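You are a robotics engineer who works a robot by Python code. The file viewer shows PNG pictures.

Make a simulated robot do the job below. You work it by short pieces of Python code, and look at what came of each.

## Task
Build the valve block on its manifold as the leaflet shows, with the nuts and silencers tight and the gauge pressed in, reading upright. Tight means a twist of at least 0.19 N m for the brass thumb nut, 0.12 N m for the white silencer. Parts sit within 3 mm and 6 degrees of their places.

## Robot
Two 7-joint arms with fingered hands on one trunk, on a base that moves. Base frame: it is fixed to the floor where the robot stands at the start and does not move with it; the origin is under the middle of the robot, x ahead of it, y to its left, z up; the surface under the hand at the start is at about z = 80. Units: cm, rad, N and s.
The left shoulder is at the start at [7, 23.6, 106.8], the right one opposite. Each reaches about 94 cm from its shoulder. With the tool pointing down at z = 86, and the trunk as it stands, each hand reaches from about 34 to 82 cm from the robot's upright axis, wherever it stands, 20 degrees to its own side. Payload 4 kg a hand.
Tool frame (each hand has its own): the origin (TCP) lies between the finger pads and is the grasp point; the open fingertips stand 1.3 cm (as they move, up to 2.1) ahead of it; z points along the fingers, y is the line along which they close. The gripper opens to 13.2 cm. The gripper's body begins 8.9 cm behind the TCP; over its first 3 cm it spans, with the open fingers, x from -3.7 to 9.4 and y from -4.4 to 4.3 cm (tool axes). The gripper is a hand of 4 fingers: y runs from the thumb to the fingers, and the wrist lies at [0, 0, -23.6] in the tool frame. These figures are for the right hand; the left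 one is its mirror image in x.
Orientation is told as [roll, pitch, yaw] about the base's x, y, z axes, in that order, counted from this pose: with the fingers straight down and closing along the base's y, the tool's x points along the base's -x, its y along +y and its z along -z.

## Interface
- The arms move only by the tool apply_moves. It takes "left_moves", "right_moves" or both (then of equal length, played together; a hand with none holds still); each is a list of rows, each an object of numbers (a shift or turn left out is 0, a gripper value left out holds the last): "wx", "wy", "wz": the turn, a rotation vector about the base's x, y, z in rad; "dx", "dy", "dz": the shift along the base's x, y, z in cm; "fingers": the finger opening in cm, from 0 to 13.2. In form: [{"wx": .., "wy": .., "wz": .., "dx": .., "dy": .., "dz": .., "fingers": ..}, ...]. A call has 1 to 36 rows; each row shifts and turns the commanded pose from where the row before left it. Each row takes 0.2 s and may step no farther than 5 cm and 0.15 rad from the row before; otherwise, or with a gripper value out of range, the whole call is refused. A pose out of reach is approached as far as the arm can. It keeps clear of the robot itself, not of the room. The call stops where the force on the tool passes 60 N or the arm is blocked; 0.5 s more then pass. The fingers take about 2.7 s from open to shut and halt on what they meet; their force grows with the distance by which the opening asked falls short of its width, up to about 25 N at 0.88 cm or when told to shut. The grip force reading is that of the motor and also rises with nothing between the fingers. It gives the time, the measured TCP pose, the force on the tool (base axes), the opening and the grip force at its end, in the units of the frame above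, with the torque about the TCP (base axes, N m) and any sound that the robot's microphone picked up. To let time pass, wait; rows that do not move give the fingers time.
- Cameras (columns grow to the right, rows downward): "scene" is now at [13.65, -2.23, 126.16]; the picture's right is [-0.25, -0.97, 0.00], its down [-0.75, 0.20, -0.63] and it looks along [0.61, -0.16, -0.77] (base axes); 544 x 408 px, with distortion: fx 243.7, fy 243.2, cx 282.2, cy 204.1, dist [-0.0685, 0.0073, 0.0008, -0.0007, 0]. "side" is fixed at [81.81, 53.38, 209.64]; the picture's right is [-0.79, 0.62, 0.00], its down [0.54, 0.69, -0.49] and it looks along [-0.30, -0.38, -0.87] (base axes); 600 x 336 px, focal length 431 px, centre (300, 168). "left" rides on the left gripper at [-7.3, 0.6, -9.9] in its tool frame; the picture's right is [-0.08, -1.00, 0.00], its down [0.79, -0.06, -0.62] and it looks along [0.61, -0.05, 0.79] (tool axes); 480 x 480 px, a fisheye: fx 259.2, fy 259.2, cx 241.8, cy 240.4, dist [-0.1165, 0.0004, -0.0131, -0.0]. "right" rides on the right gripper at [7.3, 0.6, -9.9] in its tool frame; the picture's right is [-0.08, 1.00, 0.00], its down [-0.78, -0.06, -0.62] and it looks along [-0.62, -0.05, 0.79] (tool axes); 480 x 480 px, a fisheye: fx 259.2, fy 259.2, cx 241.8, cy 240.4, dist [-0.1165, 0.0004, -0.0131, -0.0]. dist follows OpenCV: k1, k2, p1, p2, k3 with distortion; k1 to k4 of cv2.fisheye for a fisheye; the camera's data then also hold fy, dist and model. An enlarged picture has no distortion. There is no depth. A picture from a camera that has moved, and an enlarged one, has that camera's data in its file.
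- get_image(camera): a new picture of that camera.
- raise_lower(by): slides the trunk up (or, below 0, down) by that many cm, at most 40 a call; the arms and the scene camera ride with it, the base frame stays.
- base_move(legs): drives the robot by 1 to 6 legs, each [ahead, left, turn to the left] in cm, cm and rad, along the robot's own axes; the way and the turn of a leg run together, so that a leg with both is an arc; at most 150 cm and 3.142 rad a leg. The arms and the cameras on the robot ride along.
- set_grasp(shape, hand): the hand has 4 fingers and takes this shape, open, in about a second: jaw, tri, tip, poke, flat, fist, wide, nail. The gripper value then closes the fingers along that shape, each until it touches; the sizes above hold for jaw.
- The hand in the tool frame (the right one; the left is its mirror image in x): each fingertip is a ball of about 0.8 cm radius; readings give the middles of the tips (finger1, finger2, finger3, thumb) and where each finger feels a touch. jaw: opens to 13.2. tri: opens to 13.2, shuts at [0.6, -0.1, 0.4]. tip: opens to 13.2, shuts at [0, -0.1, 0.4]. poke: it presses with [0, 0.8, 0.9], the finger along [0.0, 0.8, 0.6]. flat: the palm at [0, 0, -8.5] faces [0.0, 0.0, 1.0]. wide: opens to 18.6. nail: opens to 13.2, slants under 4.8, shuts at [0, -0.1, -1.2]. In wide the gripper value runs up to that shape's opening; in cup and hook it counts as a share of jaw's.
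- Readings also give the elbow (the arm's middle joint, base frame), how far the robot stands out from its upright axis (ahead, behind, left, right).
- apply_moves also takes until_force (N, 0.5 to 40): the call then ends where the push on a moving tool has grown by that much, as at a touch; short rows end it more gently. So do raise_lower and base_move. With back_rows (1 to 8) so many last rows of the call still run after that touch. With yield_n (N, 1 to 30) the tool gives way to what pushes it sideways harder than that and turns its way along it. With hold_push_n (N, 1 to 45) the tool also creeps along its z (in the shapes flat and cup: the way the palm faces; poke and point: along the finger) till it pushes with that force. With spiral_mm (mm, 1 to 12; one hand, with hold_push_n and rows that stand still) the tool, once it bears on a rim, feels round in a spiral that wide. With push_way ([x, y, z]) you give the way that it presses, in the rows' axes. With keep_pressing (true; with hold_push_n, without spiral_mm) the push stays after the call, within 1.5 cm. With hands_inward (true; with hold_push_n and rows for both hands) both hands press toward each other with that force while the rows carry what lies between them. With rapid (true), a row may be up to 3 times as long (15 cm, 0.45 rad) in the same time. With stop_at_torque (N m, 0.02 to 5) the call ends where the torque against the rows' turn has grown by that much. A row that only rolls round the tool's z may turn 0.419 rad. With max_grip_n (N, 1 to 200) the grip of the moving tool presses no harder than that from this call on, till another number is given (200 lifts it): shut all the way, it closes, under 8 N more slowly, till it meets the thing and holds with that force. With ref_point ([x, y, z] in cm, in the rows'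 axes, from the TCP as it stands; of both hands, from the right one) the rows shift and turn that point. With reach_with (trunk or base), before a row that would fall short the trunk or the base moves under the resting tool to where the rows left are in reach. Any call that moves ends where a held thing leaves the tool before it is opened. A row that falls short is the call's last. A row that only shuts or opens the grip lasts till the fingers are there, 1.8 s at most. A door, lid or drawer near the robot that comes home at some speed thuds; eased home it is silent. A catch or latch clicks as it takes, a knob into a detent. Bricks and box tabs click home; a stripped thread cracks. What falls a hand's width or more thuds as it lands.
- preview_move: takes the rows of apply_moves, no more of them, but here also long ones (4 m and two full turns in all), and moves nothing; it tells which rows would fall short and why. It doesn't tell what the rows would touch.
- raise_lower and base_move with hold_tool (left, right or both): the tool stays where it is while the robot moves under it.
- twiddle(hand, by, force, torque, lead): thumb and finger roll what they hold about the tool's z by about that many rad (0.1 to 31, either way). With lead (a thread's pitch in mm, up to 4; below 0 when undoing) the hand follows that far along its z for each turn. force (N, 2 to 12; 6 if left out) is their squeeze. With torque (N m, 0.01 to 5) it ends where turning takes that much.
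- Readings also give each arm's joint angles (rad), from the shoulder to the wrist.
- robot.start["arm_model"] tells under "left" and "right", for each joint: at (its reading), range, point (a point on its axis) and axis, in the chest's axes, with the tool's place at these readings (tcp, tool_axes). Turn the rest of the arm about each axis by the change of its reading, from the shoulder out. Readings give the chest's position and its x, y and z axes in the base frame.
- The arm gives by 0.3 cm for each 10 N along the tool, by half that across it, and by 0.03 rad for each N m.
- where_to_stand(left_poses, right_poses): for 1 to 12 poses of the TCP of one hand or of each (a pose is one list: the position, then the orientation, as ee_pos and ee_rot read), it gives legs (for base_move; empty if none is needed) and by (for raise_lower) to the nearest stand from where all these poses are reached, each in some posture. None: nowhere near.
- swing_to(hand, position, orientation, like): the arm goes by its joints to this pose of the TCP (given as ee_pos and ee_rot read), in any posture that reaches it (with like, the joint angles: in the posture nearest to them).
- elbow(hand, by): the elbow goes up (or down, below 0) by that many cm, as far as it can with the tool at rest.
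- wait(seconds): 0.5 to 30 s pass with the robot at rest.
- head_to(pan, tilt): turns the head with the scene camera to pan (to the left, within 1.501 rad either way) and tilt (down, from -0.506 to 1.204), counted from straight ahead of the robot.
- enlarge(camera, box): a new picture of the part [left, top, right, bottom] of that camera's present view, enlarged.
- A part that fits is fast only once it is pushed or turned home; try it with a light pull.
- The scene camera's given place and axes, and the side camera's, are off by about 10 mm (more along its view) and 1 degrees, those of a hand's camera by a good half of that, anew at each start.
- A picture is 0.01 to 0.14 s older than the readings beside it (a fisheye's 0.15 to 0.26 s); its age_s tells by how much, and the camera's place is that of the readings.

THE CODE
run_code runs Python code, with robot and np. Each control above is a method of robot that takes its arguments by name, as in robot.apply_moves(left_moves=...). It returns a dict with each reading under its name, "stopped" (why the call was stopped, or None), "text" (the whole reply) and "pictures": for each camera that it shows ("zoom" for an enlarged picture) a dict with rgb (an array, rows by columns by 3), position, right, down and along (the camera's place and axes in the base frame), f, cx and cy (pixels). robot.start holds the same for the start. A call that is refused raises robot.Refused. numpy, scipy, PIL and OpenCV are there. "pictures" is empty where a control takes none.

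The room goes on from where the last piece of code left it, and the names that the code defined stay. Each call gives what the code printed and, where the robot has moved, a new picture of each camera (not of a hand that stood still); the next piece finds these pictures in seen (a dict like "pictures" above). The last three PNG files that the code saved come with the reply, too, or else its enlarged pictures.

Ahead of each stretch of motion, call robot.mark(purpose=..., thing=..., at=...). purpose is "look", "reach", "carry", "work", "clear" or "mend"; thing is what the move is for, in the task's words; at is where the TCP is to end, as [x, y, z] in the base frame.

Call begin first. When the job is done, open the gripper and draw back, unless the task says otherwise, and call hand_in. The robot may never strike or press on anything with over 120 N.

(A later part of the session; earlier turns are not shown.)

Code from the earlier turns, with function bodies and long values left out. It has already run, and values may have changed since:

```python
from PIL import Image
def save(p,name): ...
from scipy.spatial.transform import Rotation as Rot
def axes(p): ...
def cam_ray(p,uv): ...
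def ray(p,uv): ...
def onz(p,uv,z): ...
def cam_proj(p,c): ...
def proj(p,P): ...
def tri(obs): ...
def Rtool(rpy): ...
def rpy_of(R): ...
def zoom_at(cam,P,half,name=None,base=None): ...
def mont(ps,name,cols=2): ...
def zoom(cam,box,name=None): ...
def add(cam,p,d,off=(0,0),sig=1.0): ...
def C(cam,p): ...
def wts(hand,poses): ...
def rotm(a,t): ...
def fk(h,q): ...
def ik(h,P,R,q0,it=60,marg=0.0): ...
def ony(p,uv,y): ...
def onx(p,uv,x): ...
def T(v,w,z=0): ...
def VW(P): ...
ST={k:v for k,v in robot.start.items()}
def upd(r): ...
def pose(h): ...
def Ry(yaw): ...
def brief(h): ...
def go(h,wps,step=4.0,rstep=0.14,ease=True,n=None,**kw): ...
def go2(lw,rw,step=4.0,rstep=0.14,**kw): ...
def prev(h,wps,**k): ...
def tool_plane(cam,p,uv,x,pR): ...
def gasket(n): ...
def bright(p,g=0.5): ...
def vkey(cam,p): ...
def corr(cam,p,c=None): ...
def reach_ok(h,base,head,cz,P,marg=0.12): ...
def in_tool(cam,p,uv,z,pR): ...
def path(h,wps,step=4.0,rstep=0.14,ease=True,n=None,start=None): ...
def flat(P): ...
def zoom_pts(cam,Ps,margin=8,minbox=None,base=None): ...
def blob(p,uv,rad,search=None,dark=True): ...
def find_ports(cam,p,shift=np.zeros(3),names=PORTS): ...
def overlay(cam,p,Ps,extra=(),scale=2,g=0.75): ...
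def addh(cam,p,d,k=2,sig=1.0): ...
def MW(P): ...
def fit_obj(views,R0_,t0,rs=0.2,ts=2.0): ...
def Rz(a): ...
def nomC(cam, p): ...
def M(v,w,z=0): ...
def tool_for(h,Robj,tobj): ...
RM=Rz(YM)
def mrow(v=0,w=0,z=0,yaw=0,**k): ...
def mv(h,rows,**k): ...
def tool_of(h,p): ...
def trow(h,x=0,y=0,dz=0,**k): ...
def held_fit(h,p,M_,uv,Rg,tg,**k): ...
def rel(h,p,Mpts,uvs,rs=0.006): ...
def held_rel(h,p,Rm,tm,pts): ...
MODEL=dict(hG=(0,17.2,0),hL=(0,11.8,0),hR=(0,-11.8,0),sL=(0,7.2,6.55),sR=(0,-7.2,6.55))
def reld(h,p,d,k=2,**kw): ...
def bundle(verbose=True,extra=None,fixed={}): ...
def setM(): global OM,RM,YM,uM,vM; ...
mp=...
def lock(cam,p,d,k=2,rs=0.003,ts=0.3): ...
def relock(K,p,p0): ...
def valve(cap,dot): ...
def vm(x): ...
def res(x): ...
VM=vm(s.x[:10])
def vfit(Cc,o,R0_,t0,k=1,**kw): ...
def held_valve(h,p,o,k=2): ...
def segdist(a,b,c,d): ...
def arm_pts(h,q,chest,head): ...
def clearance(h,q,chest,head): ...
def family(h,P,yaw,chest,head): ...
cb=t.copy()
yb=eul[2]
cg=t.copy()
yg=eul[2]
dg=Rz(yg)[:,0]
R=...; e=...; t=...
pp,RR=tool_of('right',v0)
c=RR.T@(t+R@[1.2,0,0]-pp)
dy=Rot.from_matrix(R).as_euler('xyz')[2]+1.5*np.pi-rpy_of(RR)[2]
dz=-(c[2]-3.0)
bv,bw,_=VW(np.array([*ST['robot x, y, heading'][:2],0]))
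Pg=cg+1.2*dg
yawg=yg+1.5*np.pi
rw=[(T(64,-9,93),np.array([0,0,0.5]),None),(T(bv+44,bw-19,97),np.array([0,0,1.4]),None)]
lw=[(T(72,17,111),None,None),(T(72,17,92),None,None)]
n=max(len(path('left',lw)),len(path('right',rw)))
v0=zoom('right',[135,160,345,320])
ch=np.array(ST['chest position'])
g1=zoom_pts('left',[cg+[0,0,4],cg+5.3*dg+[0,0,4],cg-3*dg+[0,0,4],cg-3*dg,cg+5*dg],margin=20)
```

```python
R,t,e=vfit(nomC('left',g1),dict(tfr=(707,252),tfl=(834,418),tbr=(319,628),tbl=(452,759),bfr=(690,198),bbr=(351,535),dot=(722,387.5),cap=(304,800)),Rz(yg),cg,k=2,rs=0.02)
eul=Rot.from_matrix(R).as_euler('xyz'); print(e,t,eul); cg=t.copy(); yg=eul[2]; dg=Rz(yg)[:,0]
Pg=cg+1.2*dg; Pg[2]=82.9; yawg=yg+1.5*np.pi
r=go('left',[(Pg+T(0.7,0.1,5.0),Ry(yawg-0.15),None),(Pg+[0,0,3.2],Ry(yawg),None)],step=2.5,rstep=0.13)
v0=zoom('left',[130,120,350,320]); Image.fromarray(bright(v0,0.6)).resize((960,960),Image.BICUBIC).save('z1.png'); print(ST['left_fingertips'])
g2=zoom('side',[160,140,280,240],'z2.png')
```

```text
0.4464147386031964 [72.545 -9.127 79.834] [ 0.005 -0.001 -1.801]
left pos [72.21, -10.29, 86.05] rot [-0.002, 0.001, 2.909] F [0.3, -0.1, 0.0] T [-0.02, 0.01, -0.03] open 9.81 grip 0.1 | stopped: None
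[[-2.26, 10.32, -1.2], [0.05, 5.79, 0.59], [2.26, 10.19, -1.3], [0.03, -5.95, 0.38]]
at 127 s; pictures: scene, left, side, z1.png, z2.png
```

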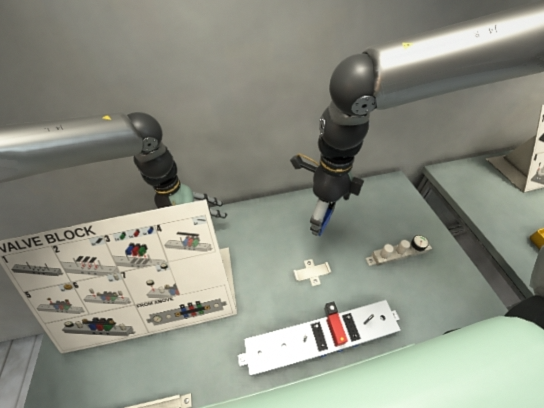

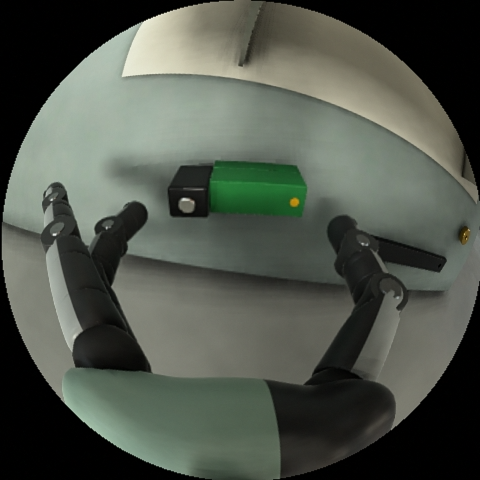

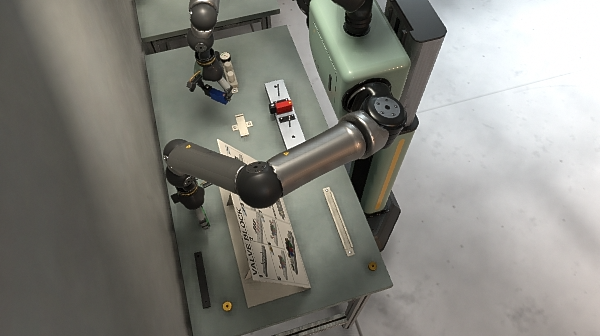

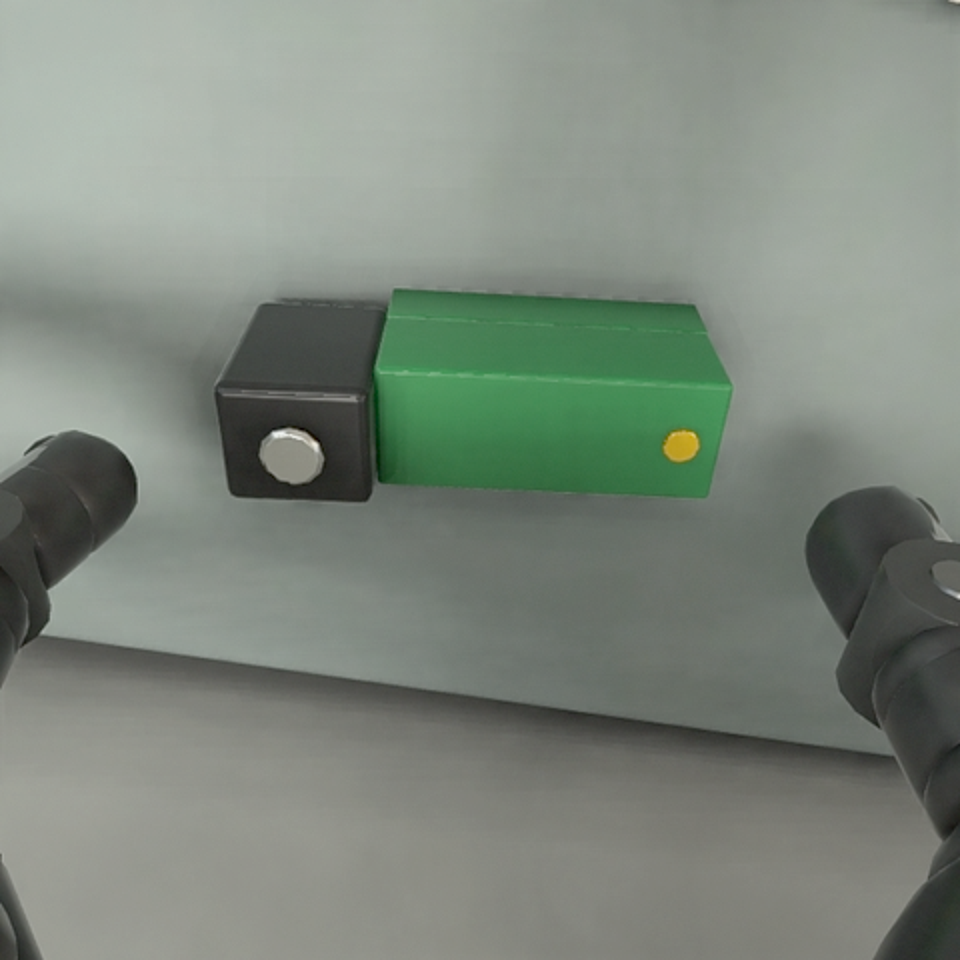

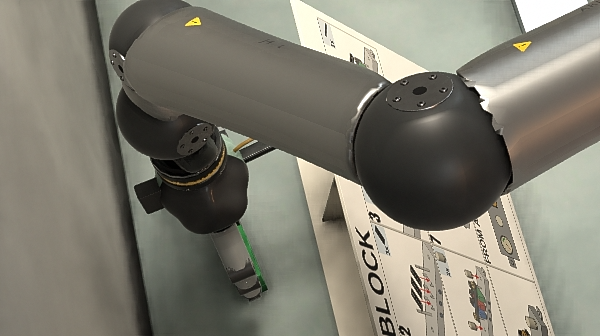

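```python
R,t,e=vfit(nomC('left',v0),dict(tfr=(734,385),tfl=(708,498),tbr=(375,371),tbl=(379,484),bfr=(695,305),bbr=(394,289),dot=(681.5,446),cap=(291,458)),Rz(yg),cg,k=2,rs=0.02)
pp,RR=tool_of('left',v0); c=RR.T@(t+R@[1.2,0,0]-pp); dy=Rot.from_matrix(R).as_euler('xyz')[2]+1.5*np.pi-rpy_of(RR)[2]; print(e,c,dy)
dz=-(c[2]-3.05)
r=mv('left',[trow('left',c[0],c[1]+0.1,dz*0.3,wz=float(dy)),dict(dz=dz*0.45),dict(dz=dz*0.25)])
v0=zoom('left',[130,150,350,330])
gm=(v0['rgb'][...,1].astype(int)-v0['rgb'][...,0]>35); ys,xs=np.nonzero(gm); print(xs.min(),xs.max(),ys.min(),ys.max())
Image.fromarray(bright(v0,0.6)).save('z0.png')
g3=zoom('left',[360,200,478,290],'z1.png')
```

```text
0.46749015619674433 [-0.096  0.024  6.572] 0.03648273018218706
left pos [71.98, -10.54, 82.49] rot [-0.002, 0.002, 2.944] F [0.1, 0.0, 0.3] T [0.02, 0.01, -0.01] open 9.81 grip 0.1 | stopped: None
184 415 134 282
at 128 s; pictures: scene, left, side, z0.png, z1.png
```

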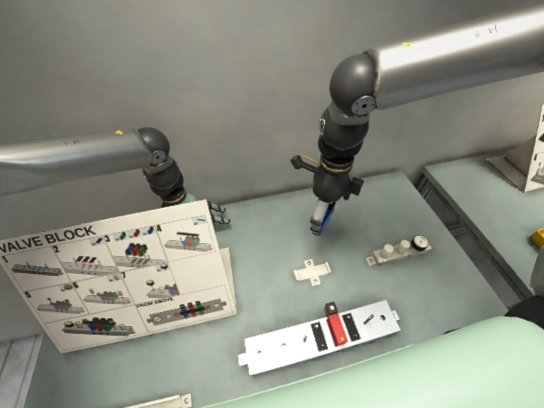

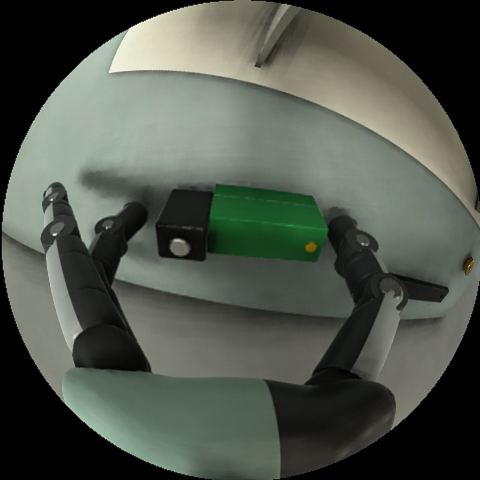

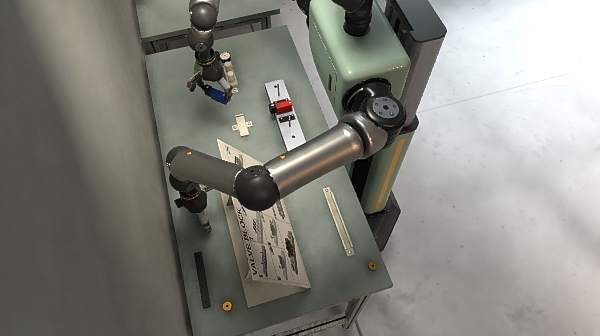

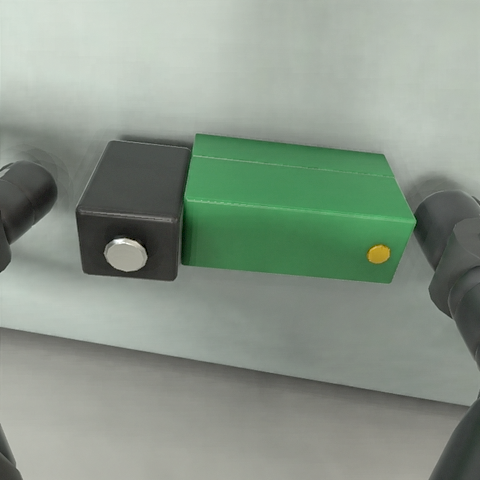

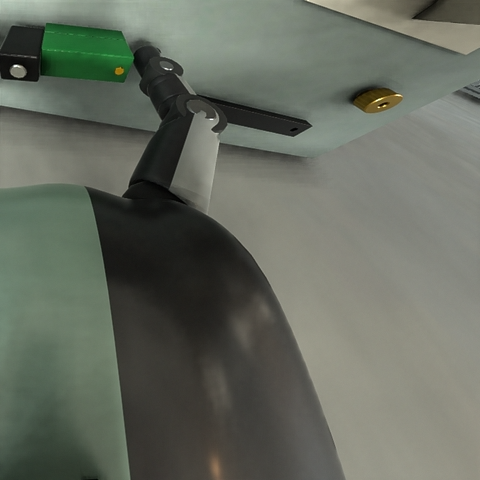

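```python
v0=zoom('left',[130,150,350,330]); print(v0['age_s']); Image.fromarray(bright(v0,0.6)).resize((960,960),Image.BICUBIC).save('z1.png')
```

```text
0.25
at 128 s; pictures: z1.png
```

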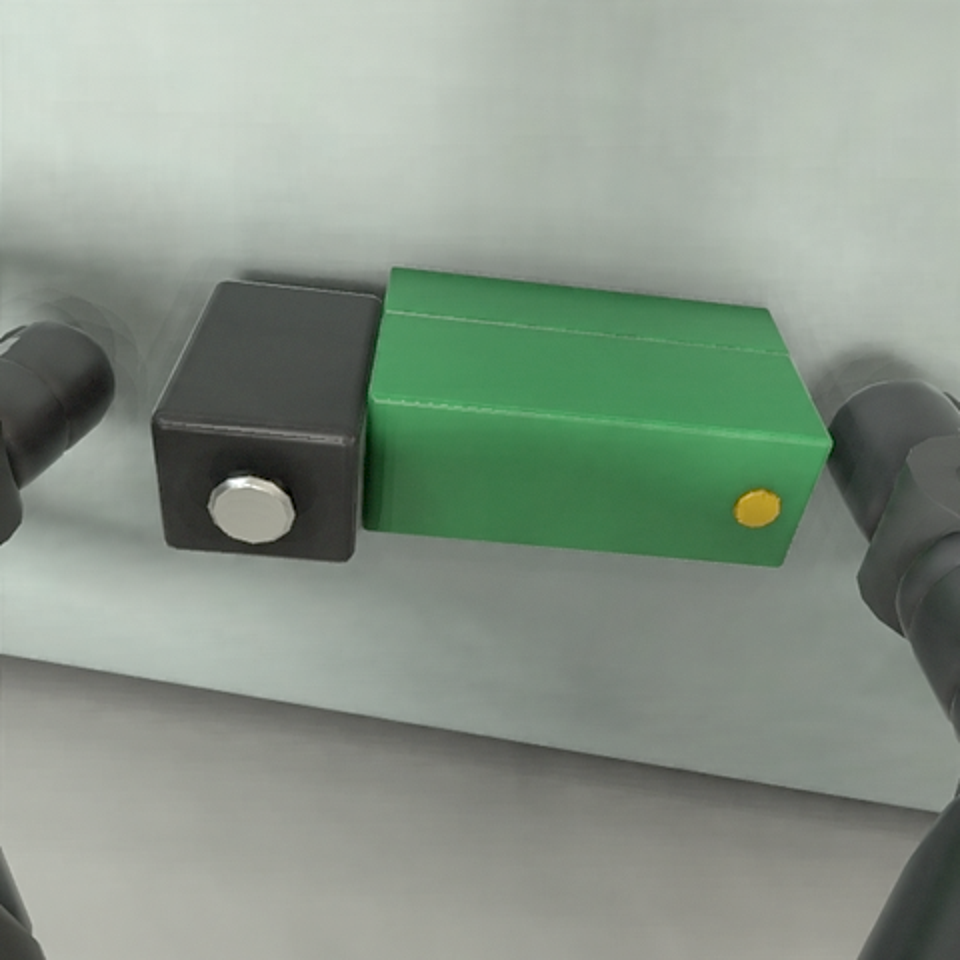

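```python
R,t,e=vfit(nomC('left',v0),dict(tfr=(834,443),tfl=(781,568),tbr=(368,400),tbl=(363,530),bfr=(768,308),bbr=(392,267),dot=(757,508),cap=(251,511)),Rz(yg),cg,k=2,rs=0.02)
pp,RR=tool_of('left',v0); c=RR.T@(t+R@[1.2,0,0]-pp); dy=Rot.from_matrix(R).as_euler('xyz')[2]+1.5*np.pi-rpy_of(RR)[2]; print(e,c,dy,t,pp)
```

```text
0.8403078004345033 [ 0.117 -0.289  2.852] -0.029719621162276333 [72.438 -9.082 79.696] [ 71.992 -10.521  82.539]
at 128 s; pictures: none, as the robot has not moved
```

```python
r=mv('left',[trow('left',0.1,-0.17,0.15,wz=-0.03),{},dict(fingers=0),{},{}],max_grip_n=15); print(ST['left_fingertips'],ST.get('left_touch'))
assert 7<ST['left_opening']<9
robot.mark(purpose='carry',thing='green valve',at=list(M(1.2,-3.8,3.4)))
p0=pose('left')[0]
wps=[(p0+[0,0,2],None,None),(T(71.8,17,88),Ry(2.75),None),(T(72,17,92),Ry(2.09),None),(T(72,17,109),None,None),(T(70,17,113.5),None,None)]
prev('left',wps,step=3.5)
r=go('left',wps,step=3.5); print(ST['left_joint angles'])
```

```text
left pos [72.3, -10.36, 82.76] rot [-0.004, 0.0, 2.919] F [0.5, 0.7, -0.3] T [-0.05, 0.03, 0.03] open 7.42 grip 14.9 | stopped: None
[[-2.24, 8.35, 0.08], [-0.02, 4.38, 0.5], [2.37, 8.68, -0.11], [-0.05, -4.98, 0.39]] [None, [0.02, 3.79, 0.58], None, [0.02, -4.46, 0.43]]
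every row is in reach
left fingertips at the last pose, as now bent (base frame): [[62.9, -11.9, 113.3], [67.6, -11.8, 112.9], [65.0, -16.0, 113.6], [75.6, -7.2, 113.0]]
left pos [71.37, -9.92, 113.53] rot [0.009, 0.0, 2.09] F [-0.4, -0.7, 0.1] T [-0.01, -0.02, 0.03] open 8.4 grip 15.3 | stopped: None
[2.388, 0.316, -2.232, 1.484, -1.306, 0.794, 0.34]
at 135 s; pictures: scene, left, side
```

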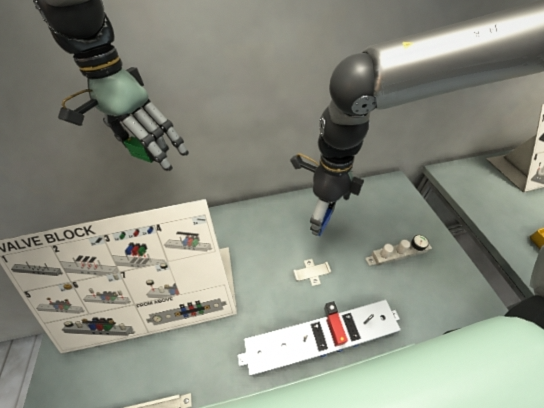

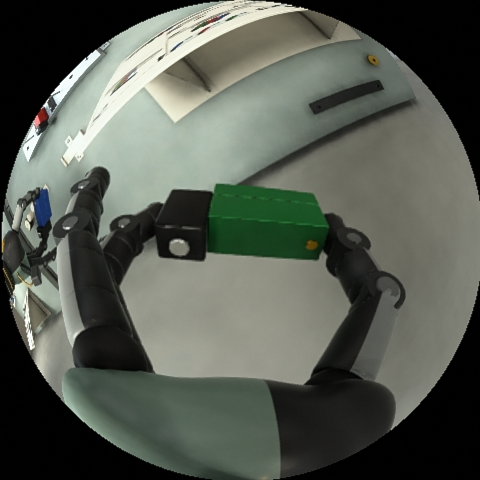

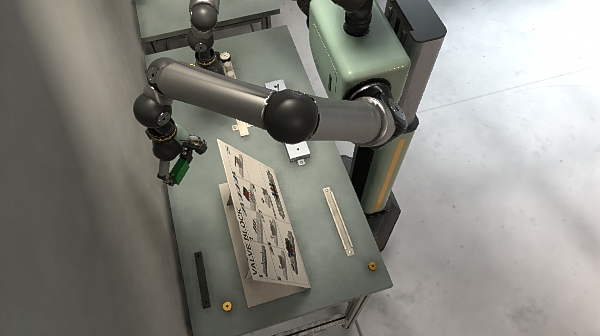

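```python
robot.mark(purpose='carry',thing='blue valve',at=list(M(1.2,3.8,3.4)))
r=upd(robot.base_move(legs=[[-17,-10,0]])); brief('left'); brief('right'); print(ST['robot x, y, heading'],VW(pose('left')[0]),VW(pose('right')[0]))
vR=zoom('right',[135,160,345,320]); Image.fromarray(bright(vR,0.6)).resize((960,960),Image.BICUBIC).save('z1.png')
vL=zoom('left',[140,160,340,310]); Image.fromarray(bright(vL,0.6)).resize((960,960),Image.BICUBIC).save('z2.png')
q2=zoom_pts('scene',mp); Image.fromarray(overlay('scene',q2,[M(*MODEL[n]) for n in ('sL','sR','B1','S1','B3','S3','hL','hR')],g=0.7)).save('z3.png')
```

```text
left pos [51.46, -12.62, 113.57] rot [0.005, 0.0, 2.094] F [-0.3, 0.7, -1.2] T [0.01, 0.03, -0.01] open 8.4 grip 15.3 | stopped: None
right pos [26.51, -40.45, 97.02] rot [-0.006, 0.004, -2.711] F [0.4, 0.3, -1.0] T [-0.02, 0.03, -0.03] open 8.42 grip 15.1 | stopped: None
[-7.88, -6.03, -0.371] [ 52.516   7.034 113.57 ] [ 39.445 -27.983  97.02 ]
at 137 s; pictures: scene, right, left, side, z1.png, z2.png, z3.png
```

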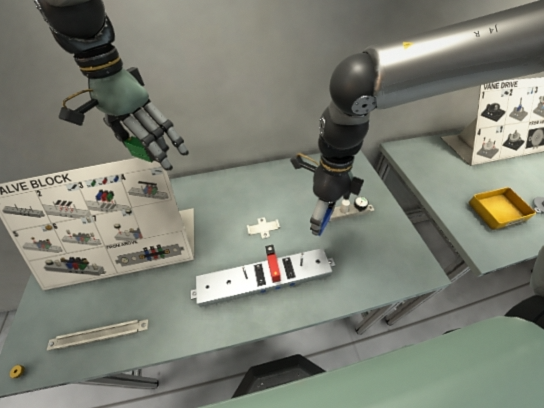

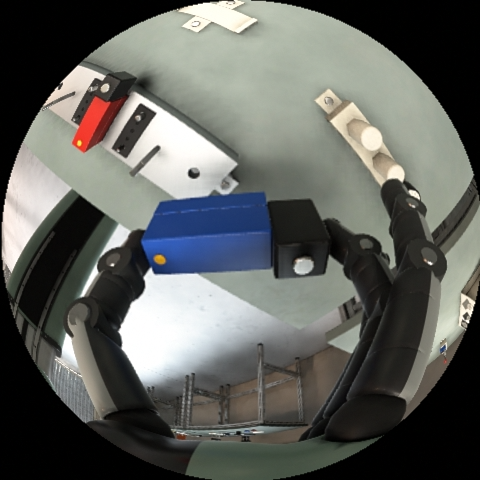

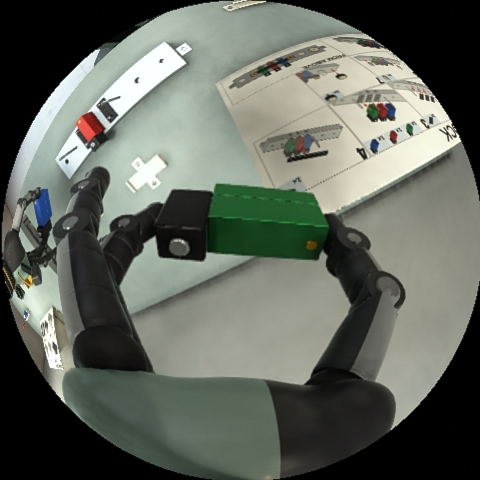

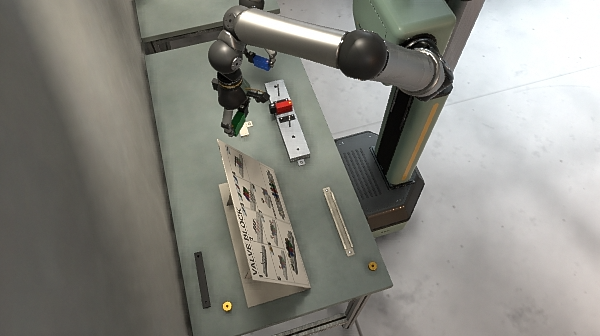

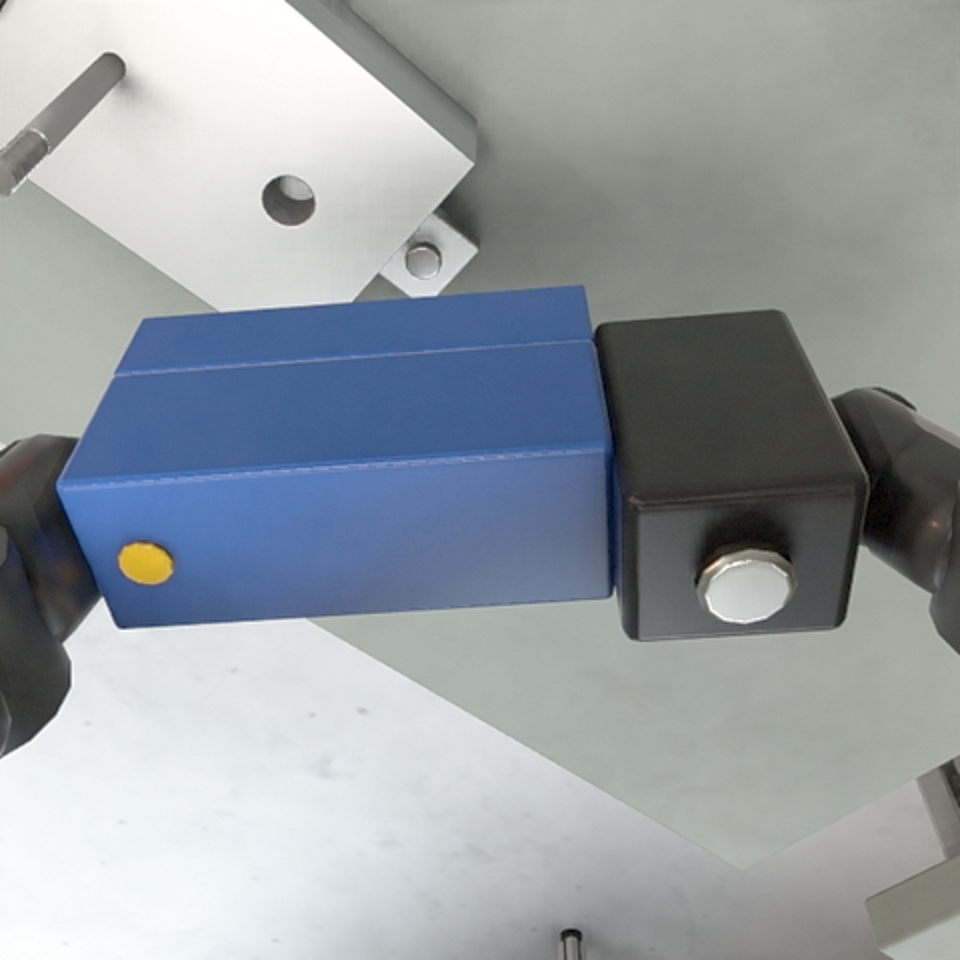

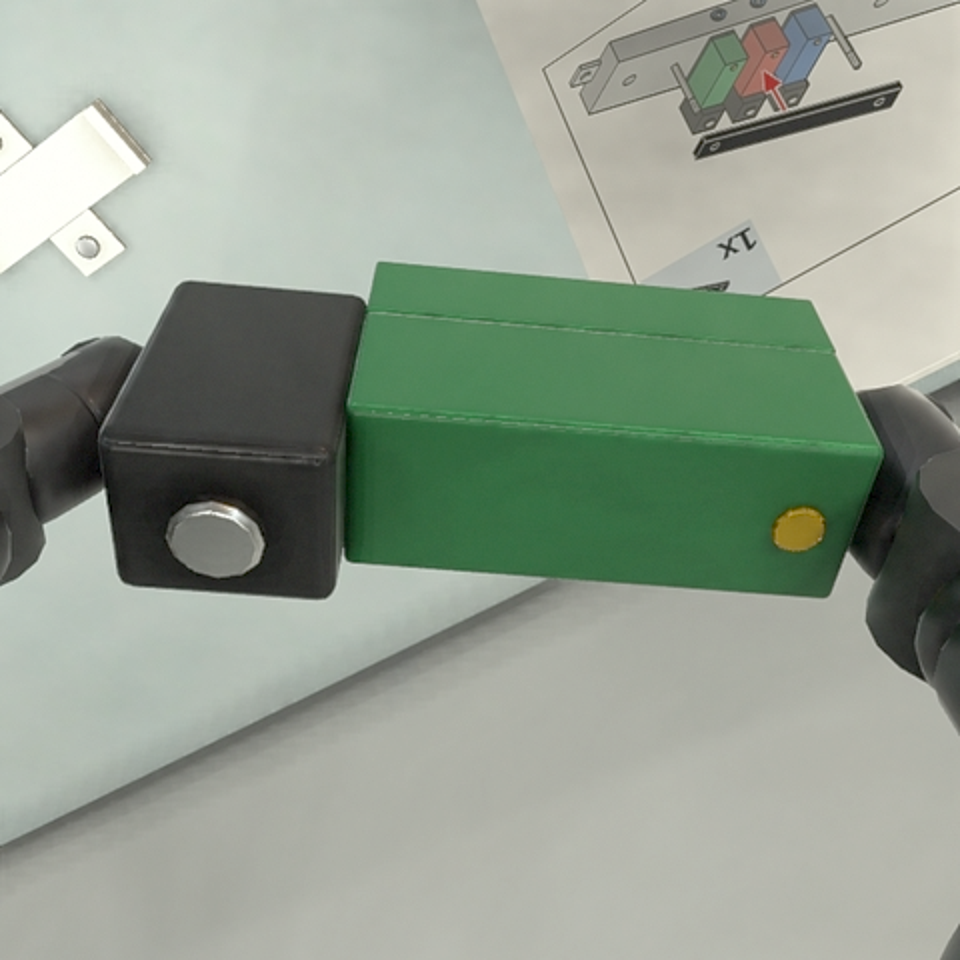

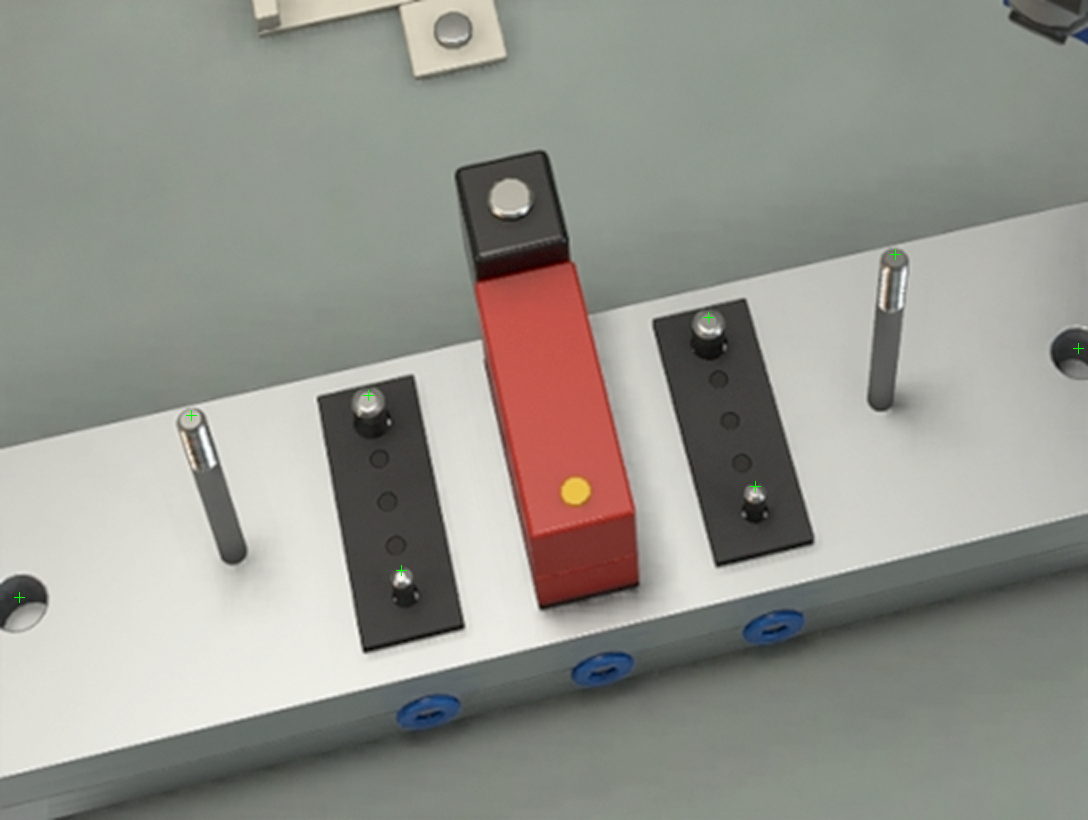

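```python
HELD_GUESS=Ry(0).T@Rz(np.pi/2)  # finger on the coil
ovR=dict(tfl=(56,485),tfr=(117,630),tbl=(613,452),tbr=(614,597),bfl=(143,319),bbl=(584,285),dot=(146,563),cap=(746,590))
ovL=dict(tfr=(883,450),tfl=(829,599),tbr=(346,405),tbl=(346,561),bfr=(810,301),bbr=(378,262),dot=(798.5,529),cap=(215,541))
held_valve('right',vR,ovR); held_valve('left',vL,ovL)
P,R=tool_for('right',RM,M(0,3.8,2.3)); print(P,rpy_of(R),MW(P))
PL,RL_=tool_for('left',RM,M(0,-3.8,2.3)); print(PL,rpy_of(RL_),MW(PL))
rw=[(P+T(0,-2,7.5),R,None),(P+[0,0,5.5],None,None),(P,None,None)]
lw=[(T(43,13,110),np.array([0,0,-0.9]),None),(T(38,18,100),np.array([0,0,-1.0]),None)]
n=max(len(path('left',lw)),len(path('right',rw)))
print(robot.preview_move(left_moves=path('left',lw,n=n),right_moves=path('right',rw,n=n))['text'])
prev('right',rw+[(P-[0,0,2.2],None,None)])
prev('left',lw+[(PL+[0,0,6],np.array([0,0,rpy_of(RL_)[2]-(2.094-1.9)]),None)],rstep=0.148)
```

```text
right rms 0.89 in tool [ 0.036 -1.348  3.044] rpy base [ 0.002  0.021 -1.141] tool rpy [-0.006  0.004 -2.711]
left rms 0.4 in tool [ 0.053 -1.502  2.801] rpy base [ 0.008  0.009 -2.62 ] tool rpy [0.005 0.001 2.095]
[ 29.706 -22.729  88.261] [ 0.015  0.002 -1.941] [1.301 3.76  5.364]
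[ 27.1   -29.858  88.02 ] [ 0.014 -0.007 -1.94 ] [ 1.462 -3.829  5.122]
every row is in reach
left fingertips at the last pose, as now bent (base frame): [[42.7, 10.9, 99.6], [41.1, 7.0, 99.4], [38.2, 10.1, 99.7], [42.9, -2.1, 99.5]]
right fingertips at the last pose, as now bent (base frame): [[37.7, -23.2, 88.0], [33.8, -24.2, 87.8], [36.2, -27.5, 88.0], [25.1, -20.8, 87.8]]
every row is in reach
right fingertips at the last pose, as now bent (base frame): [[37.8, -23.2, 85.8], [33.9, -24.2, 85.6], [36.2, -27.5, 85.8], [25.1, -20.8, 85.6]]
every row is in reach
left fingertips at the last pose, as now bent (base frame): [[33.5, -34.8, 93.6], [31.0, -31.4, 93.5], [35.2, -30.6, 93.7], [22.4, -28.1, 93.5]]
at 137 s; pictures: scene, side
```

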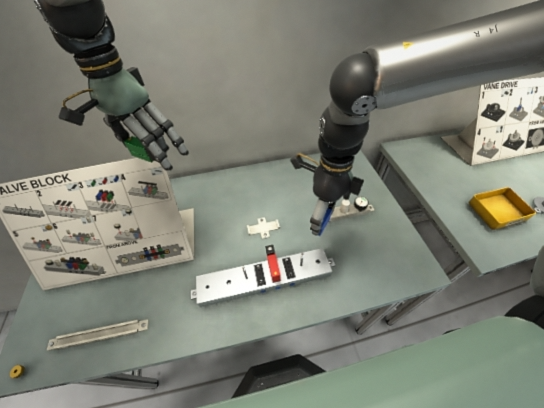

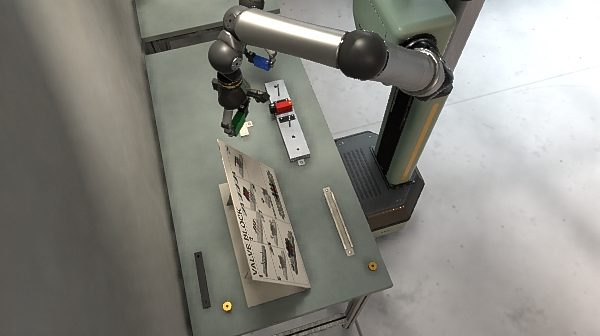

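```python
def go(h,wps,step=4.0,rstep=0.14,ease=True,n=None,still=2,**kw):
    rows=path(h,wps,step,rstep,ease,n); rows+=[{}]*min(still,36-len(rows))
    r=upd(robot.apply_moves(**{h+'_moves':rows},**kw)); brief(h); return r
def go2(lw,rw,step=4.0,rstep=0.14,still=2,**kw):
    n=max(len(path('left',lw,step,rstep)),len(path('right',rw,step,rstep))); e=[{}]*min(still,36-n)
    r=upd(robot.apply_moves(left_moves=path('left',lw,step,rstep,n=n)+e,right_moves=path('right',rw,step,rstep,n=n)+e,**kw)); brief('left'); brief('right'); return r
r=go2(lw,rw); print(ST['right_joint angles'])
q1=zoom('right',[110,70,370,350]); Image.fromarray(overlay('right',q1,[M(*MODEL[n]) for n in ('sL','sR','B3','S3','hL','hR','cNR','cFR')],g=0.6)).save('z1.png')
q2=zoom_pts('scene',mp); Image.fromarray(overlay('scene',q2,[],g=0.7)).save('z2.png')
```

```text
left pos [41.83, 2.79, 99.95] rot [0.007, 0.0, 0.194] F [0.4, -0.7, -1.3] T [0.02, 0.03, -0.03] open 8.42 grip 15.1 | stopped: None
right pos [29.88, -22.57, 88.28] rot [0.014, 0.001, -1.945] F [-0.6, 0.2, -1.1] T [-0.01, 0.03, -0.02] open 8.42 grip 15.2 | stopped: None
[1.993, 0.133, -2.117, 2.04, -0.963, 0.152, -2.869]
at 141 s; pictures: scene, right, left, side, z1.png, z2.png
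```

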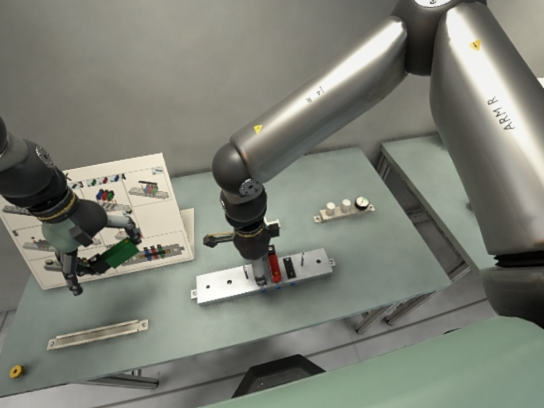

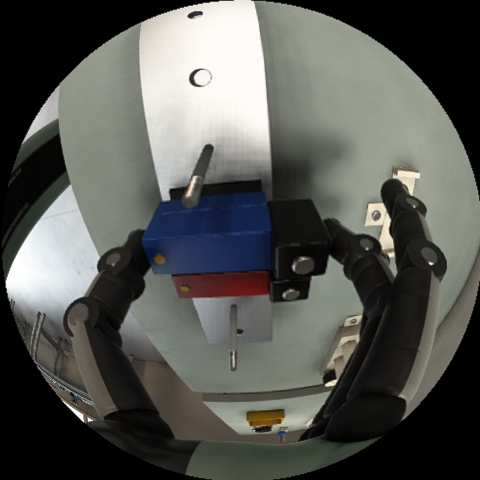

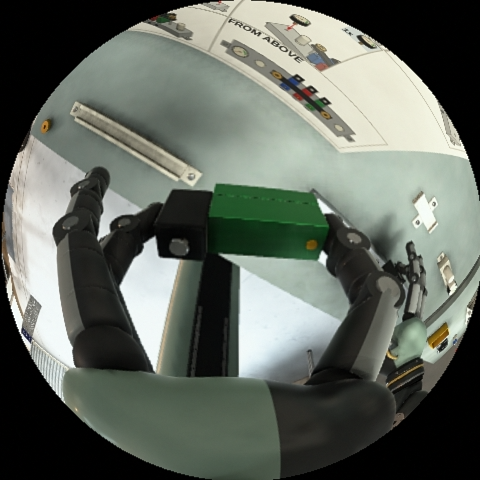

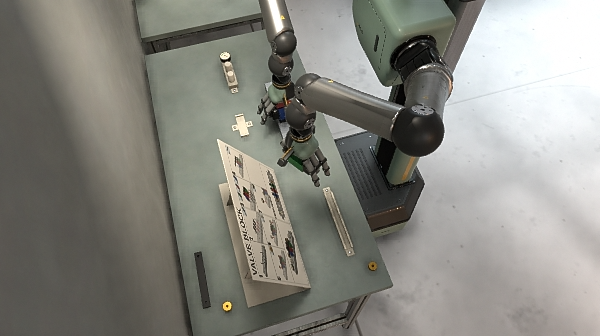

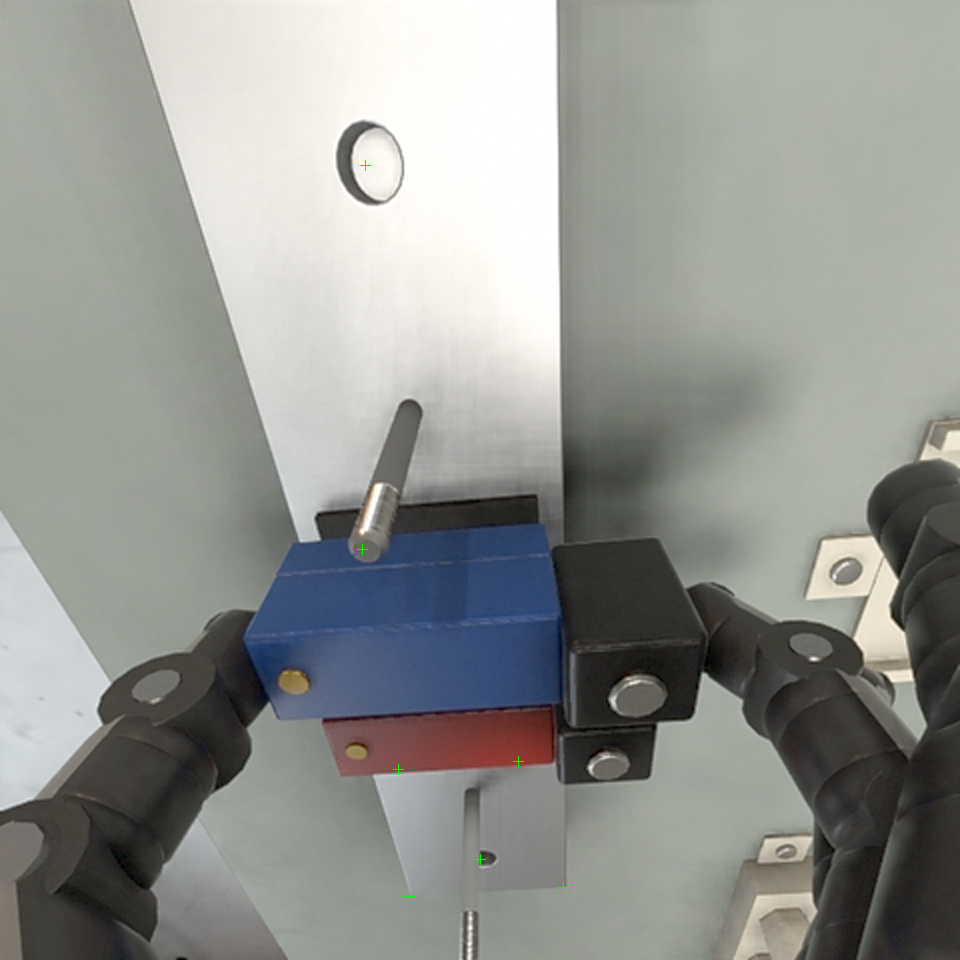

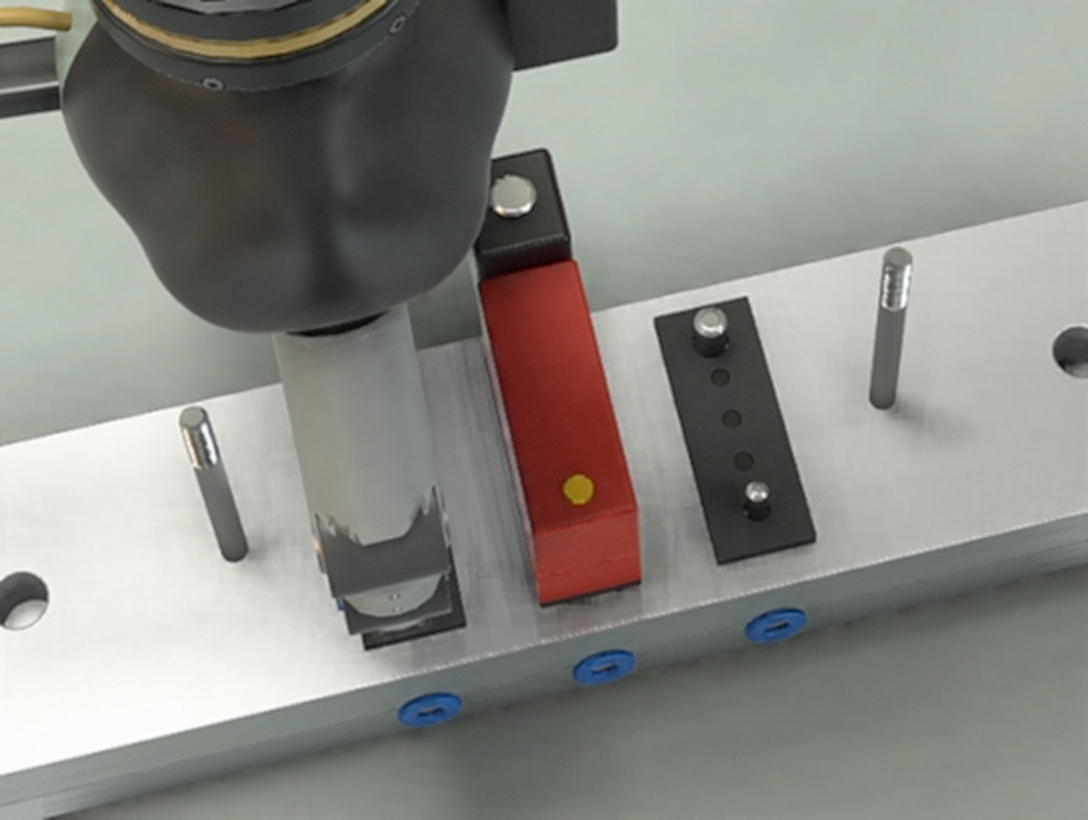

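```python
d={'hL':(370,162.5),'sL':(368,548),(0,7.2,0):(410,412),'cNR':(412,896),'cFR':(566,886),'hR':(483,859),(0,-7.2,0):(472,793)}
Kr=lock('right',q1,d)
R,t,e=vfit(Kr,dict(tfl=(243,638),tfr=(278,719),tbl=(560,618),tbr=(560,704),bfl=(294,544),bbl=(544,523),dot=(293.5,682),cap=(638,697)),np.eye(3),np.array([0,3.8,2.3]),k=2)
print(e,t,Rot.from_matrix(R).as_euler('xyz'),t+R@[2,0,0],t+R@[-2,0,0])
vR=zoom('right',[135,160,345,320]); Image.fromarray(bright(vR,0.6)).resize((960,960),Image.BICUBIC).save('z1.png')
R,t,e=vfit(relock(Kr,vR,q1),ovR,np.eye(3),np.array([0,3.8,2.3]),k=2)
print(e,t,Rot.from_matrix(R).as_euler('xyz'),t+R@[2,0,0],t+R@[-2,0,0])
print('red dot, cap',onz(Kr,np.array((356.5,751))/2,0.3+VM['dot'][2]),onz(Kr,np.array((608,767))/2,0.3+VM['cap'][2]))
```

```text
right lock rms 0.28 [-0.001 -0.    -0.001 -0.097 -0.02  -0.036]
0.5977909293046888 [0.036 4.044 2.215] [-0.005 -0.006 -0.001] [2.036 4.042 2.228] [-1.964  4.046  2.203]
0.8864292165690663 [0.024 4.058 2.224] [-0.     0.    -0.005] [2.023 4.048 2.223] [-1.976  4.068  2.225]
red dot, cap [-2.244 -0.076  3.959] [ 4.096 -0.068  5.003]
at 141 s; pictures: z1.png
```

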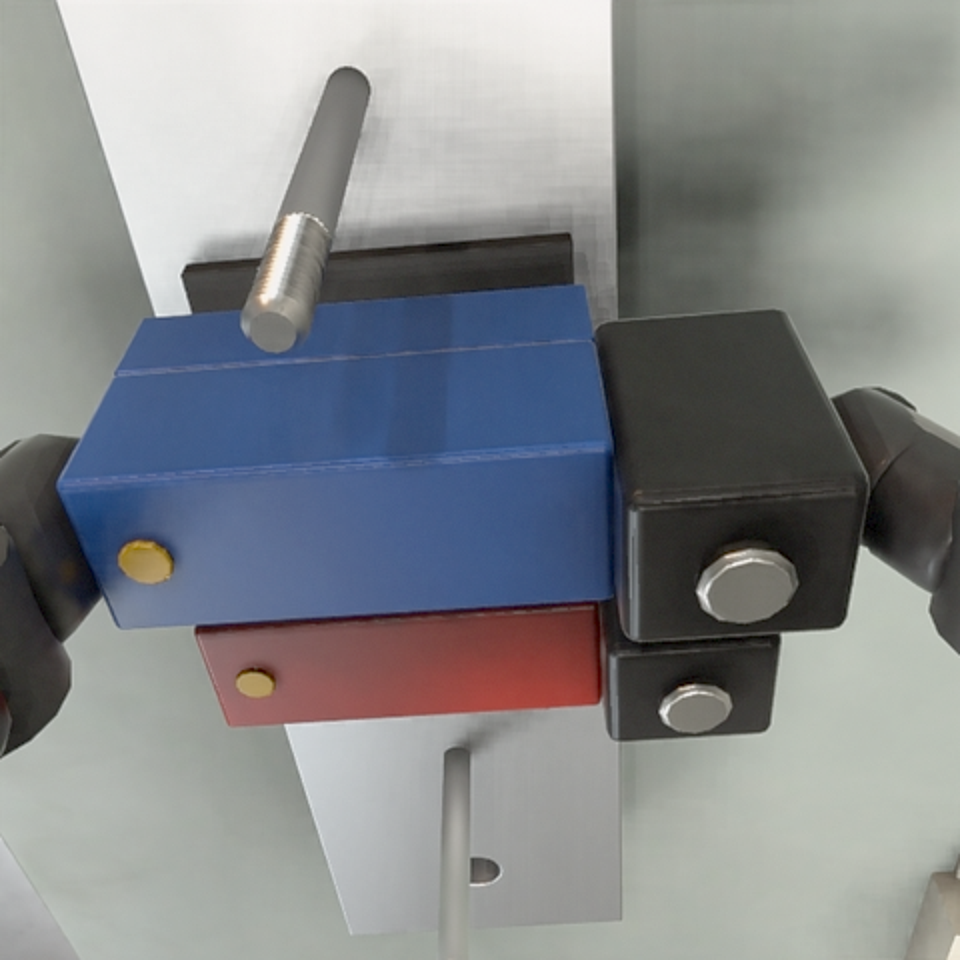

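```python
r=mv('right',[mrow(-0.03,-0.24,-0.15,0.003),mrow(z=-0.2),mrow(z=-0.2),mrow(z=-0.15),mrow(z=-0.15),mrow(z=-0.15),mrow(z=-0.2),{},{}],until_force=6)
print(ST.get('right_mean force'))
q1=zoom('right',[110,70,370,350]); Image.fromarray(overlay('right',q1,[],g=0.6)).save('z1.png')
```

```text
right pos [29.6, -22.73, 87.13] rot [0.013, 0.001, -1.937] F [0.6, -0.3, -0.5] T [0.01, -0.03, -0.02] open 8.42 grip 14.7 | stopped: None
[0.48, -0.21, -1.13]
at 144 s; pictures: scene, right, side, z1.png
```

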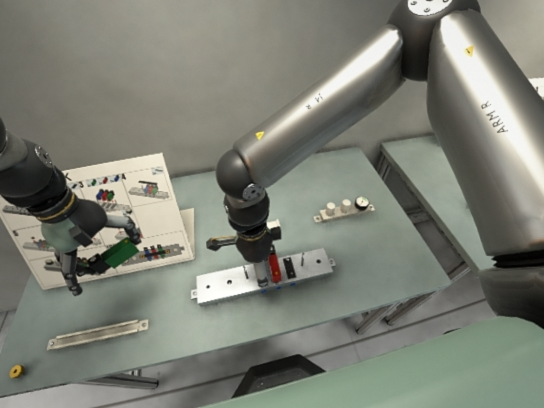

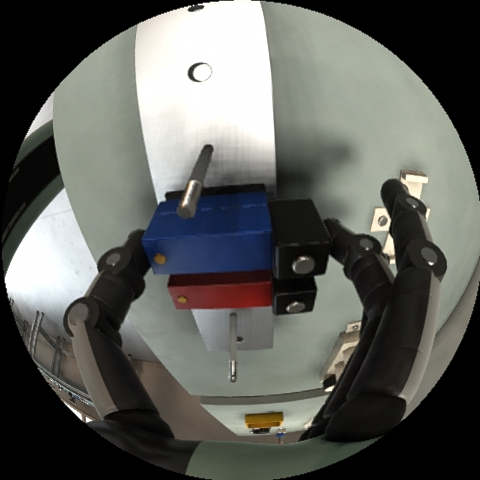

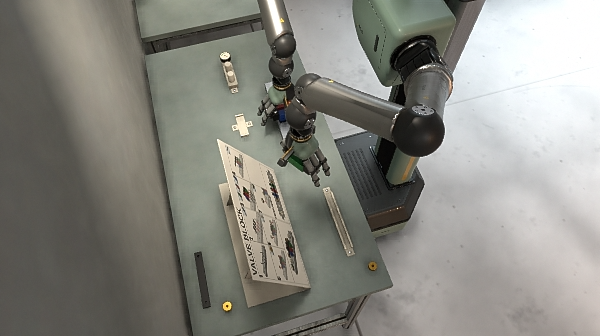

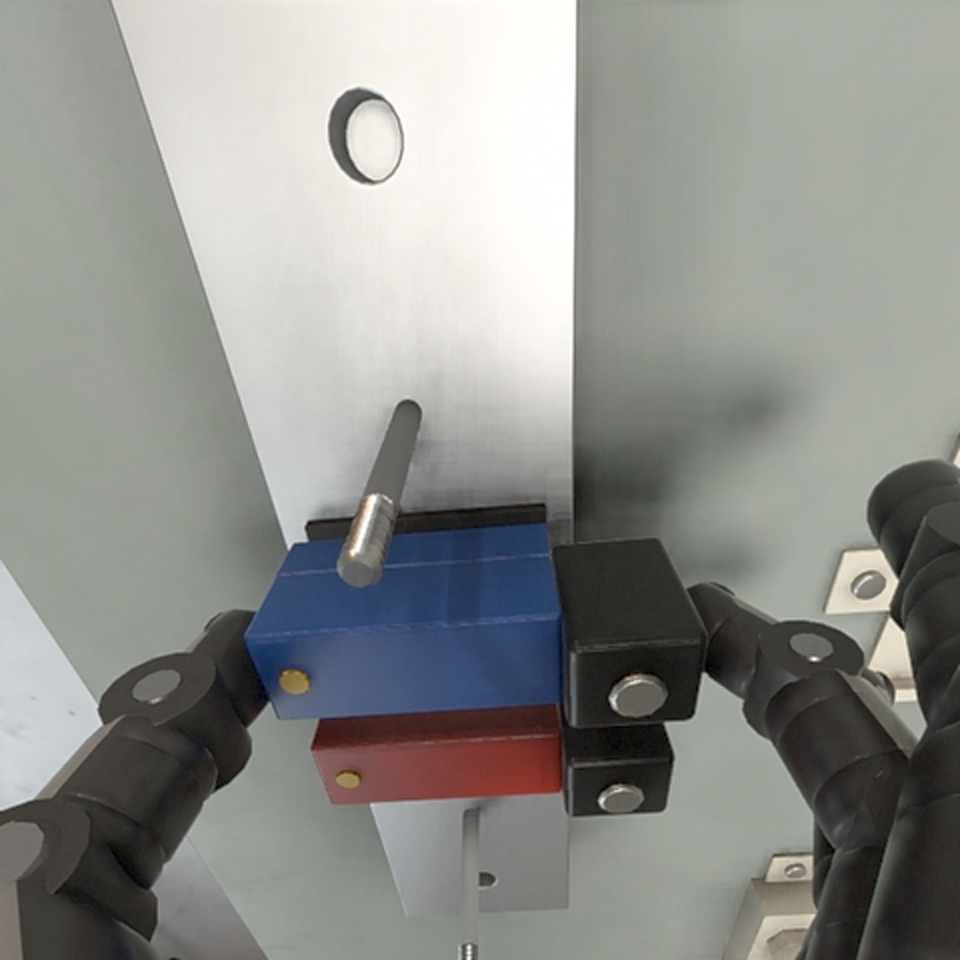

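```python
r=mv('right',[mrow(z=-0.2),mrow(z=-0.2),mrow(z=-0.2),mrow(z=-0.15),mrow(z=-0.15),mrow(z=-0.15),mrow(z=-0.1),{},{}],until_force=7)
q1=zoom('right',[135,160,345,340]); Image.fromarray(overlay('right',q1,[],g=0.6)).save('z1.png')
```

```text
right pos [29.64, -22.6, 86.39] rot [0.011, 0.0, -1.935] F [0.9, -0.4, 0.8] T [0.0, 0.03, 0.01] open 8.46 grip 15.4 | stopped: stopped in row 7 (right hand): the force on the tool changed by as much as was asked; the commanded pose now lies on the row's line, as far along as the tool got
at 146 s; pictures: scene, right, side, z1.png
```

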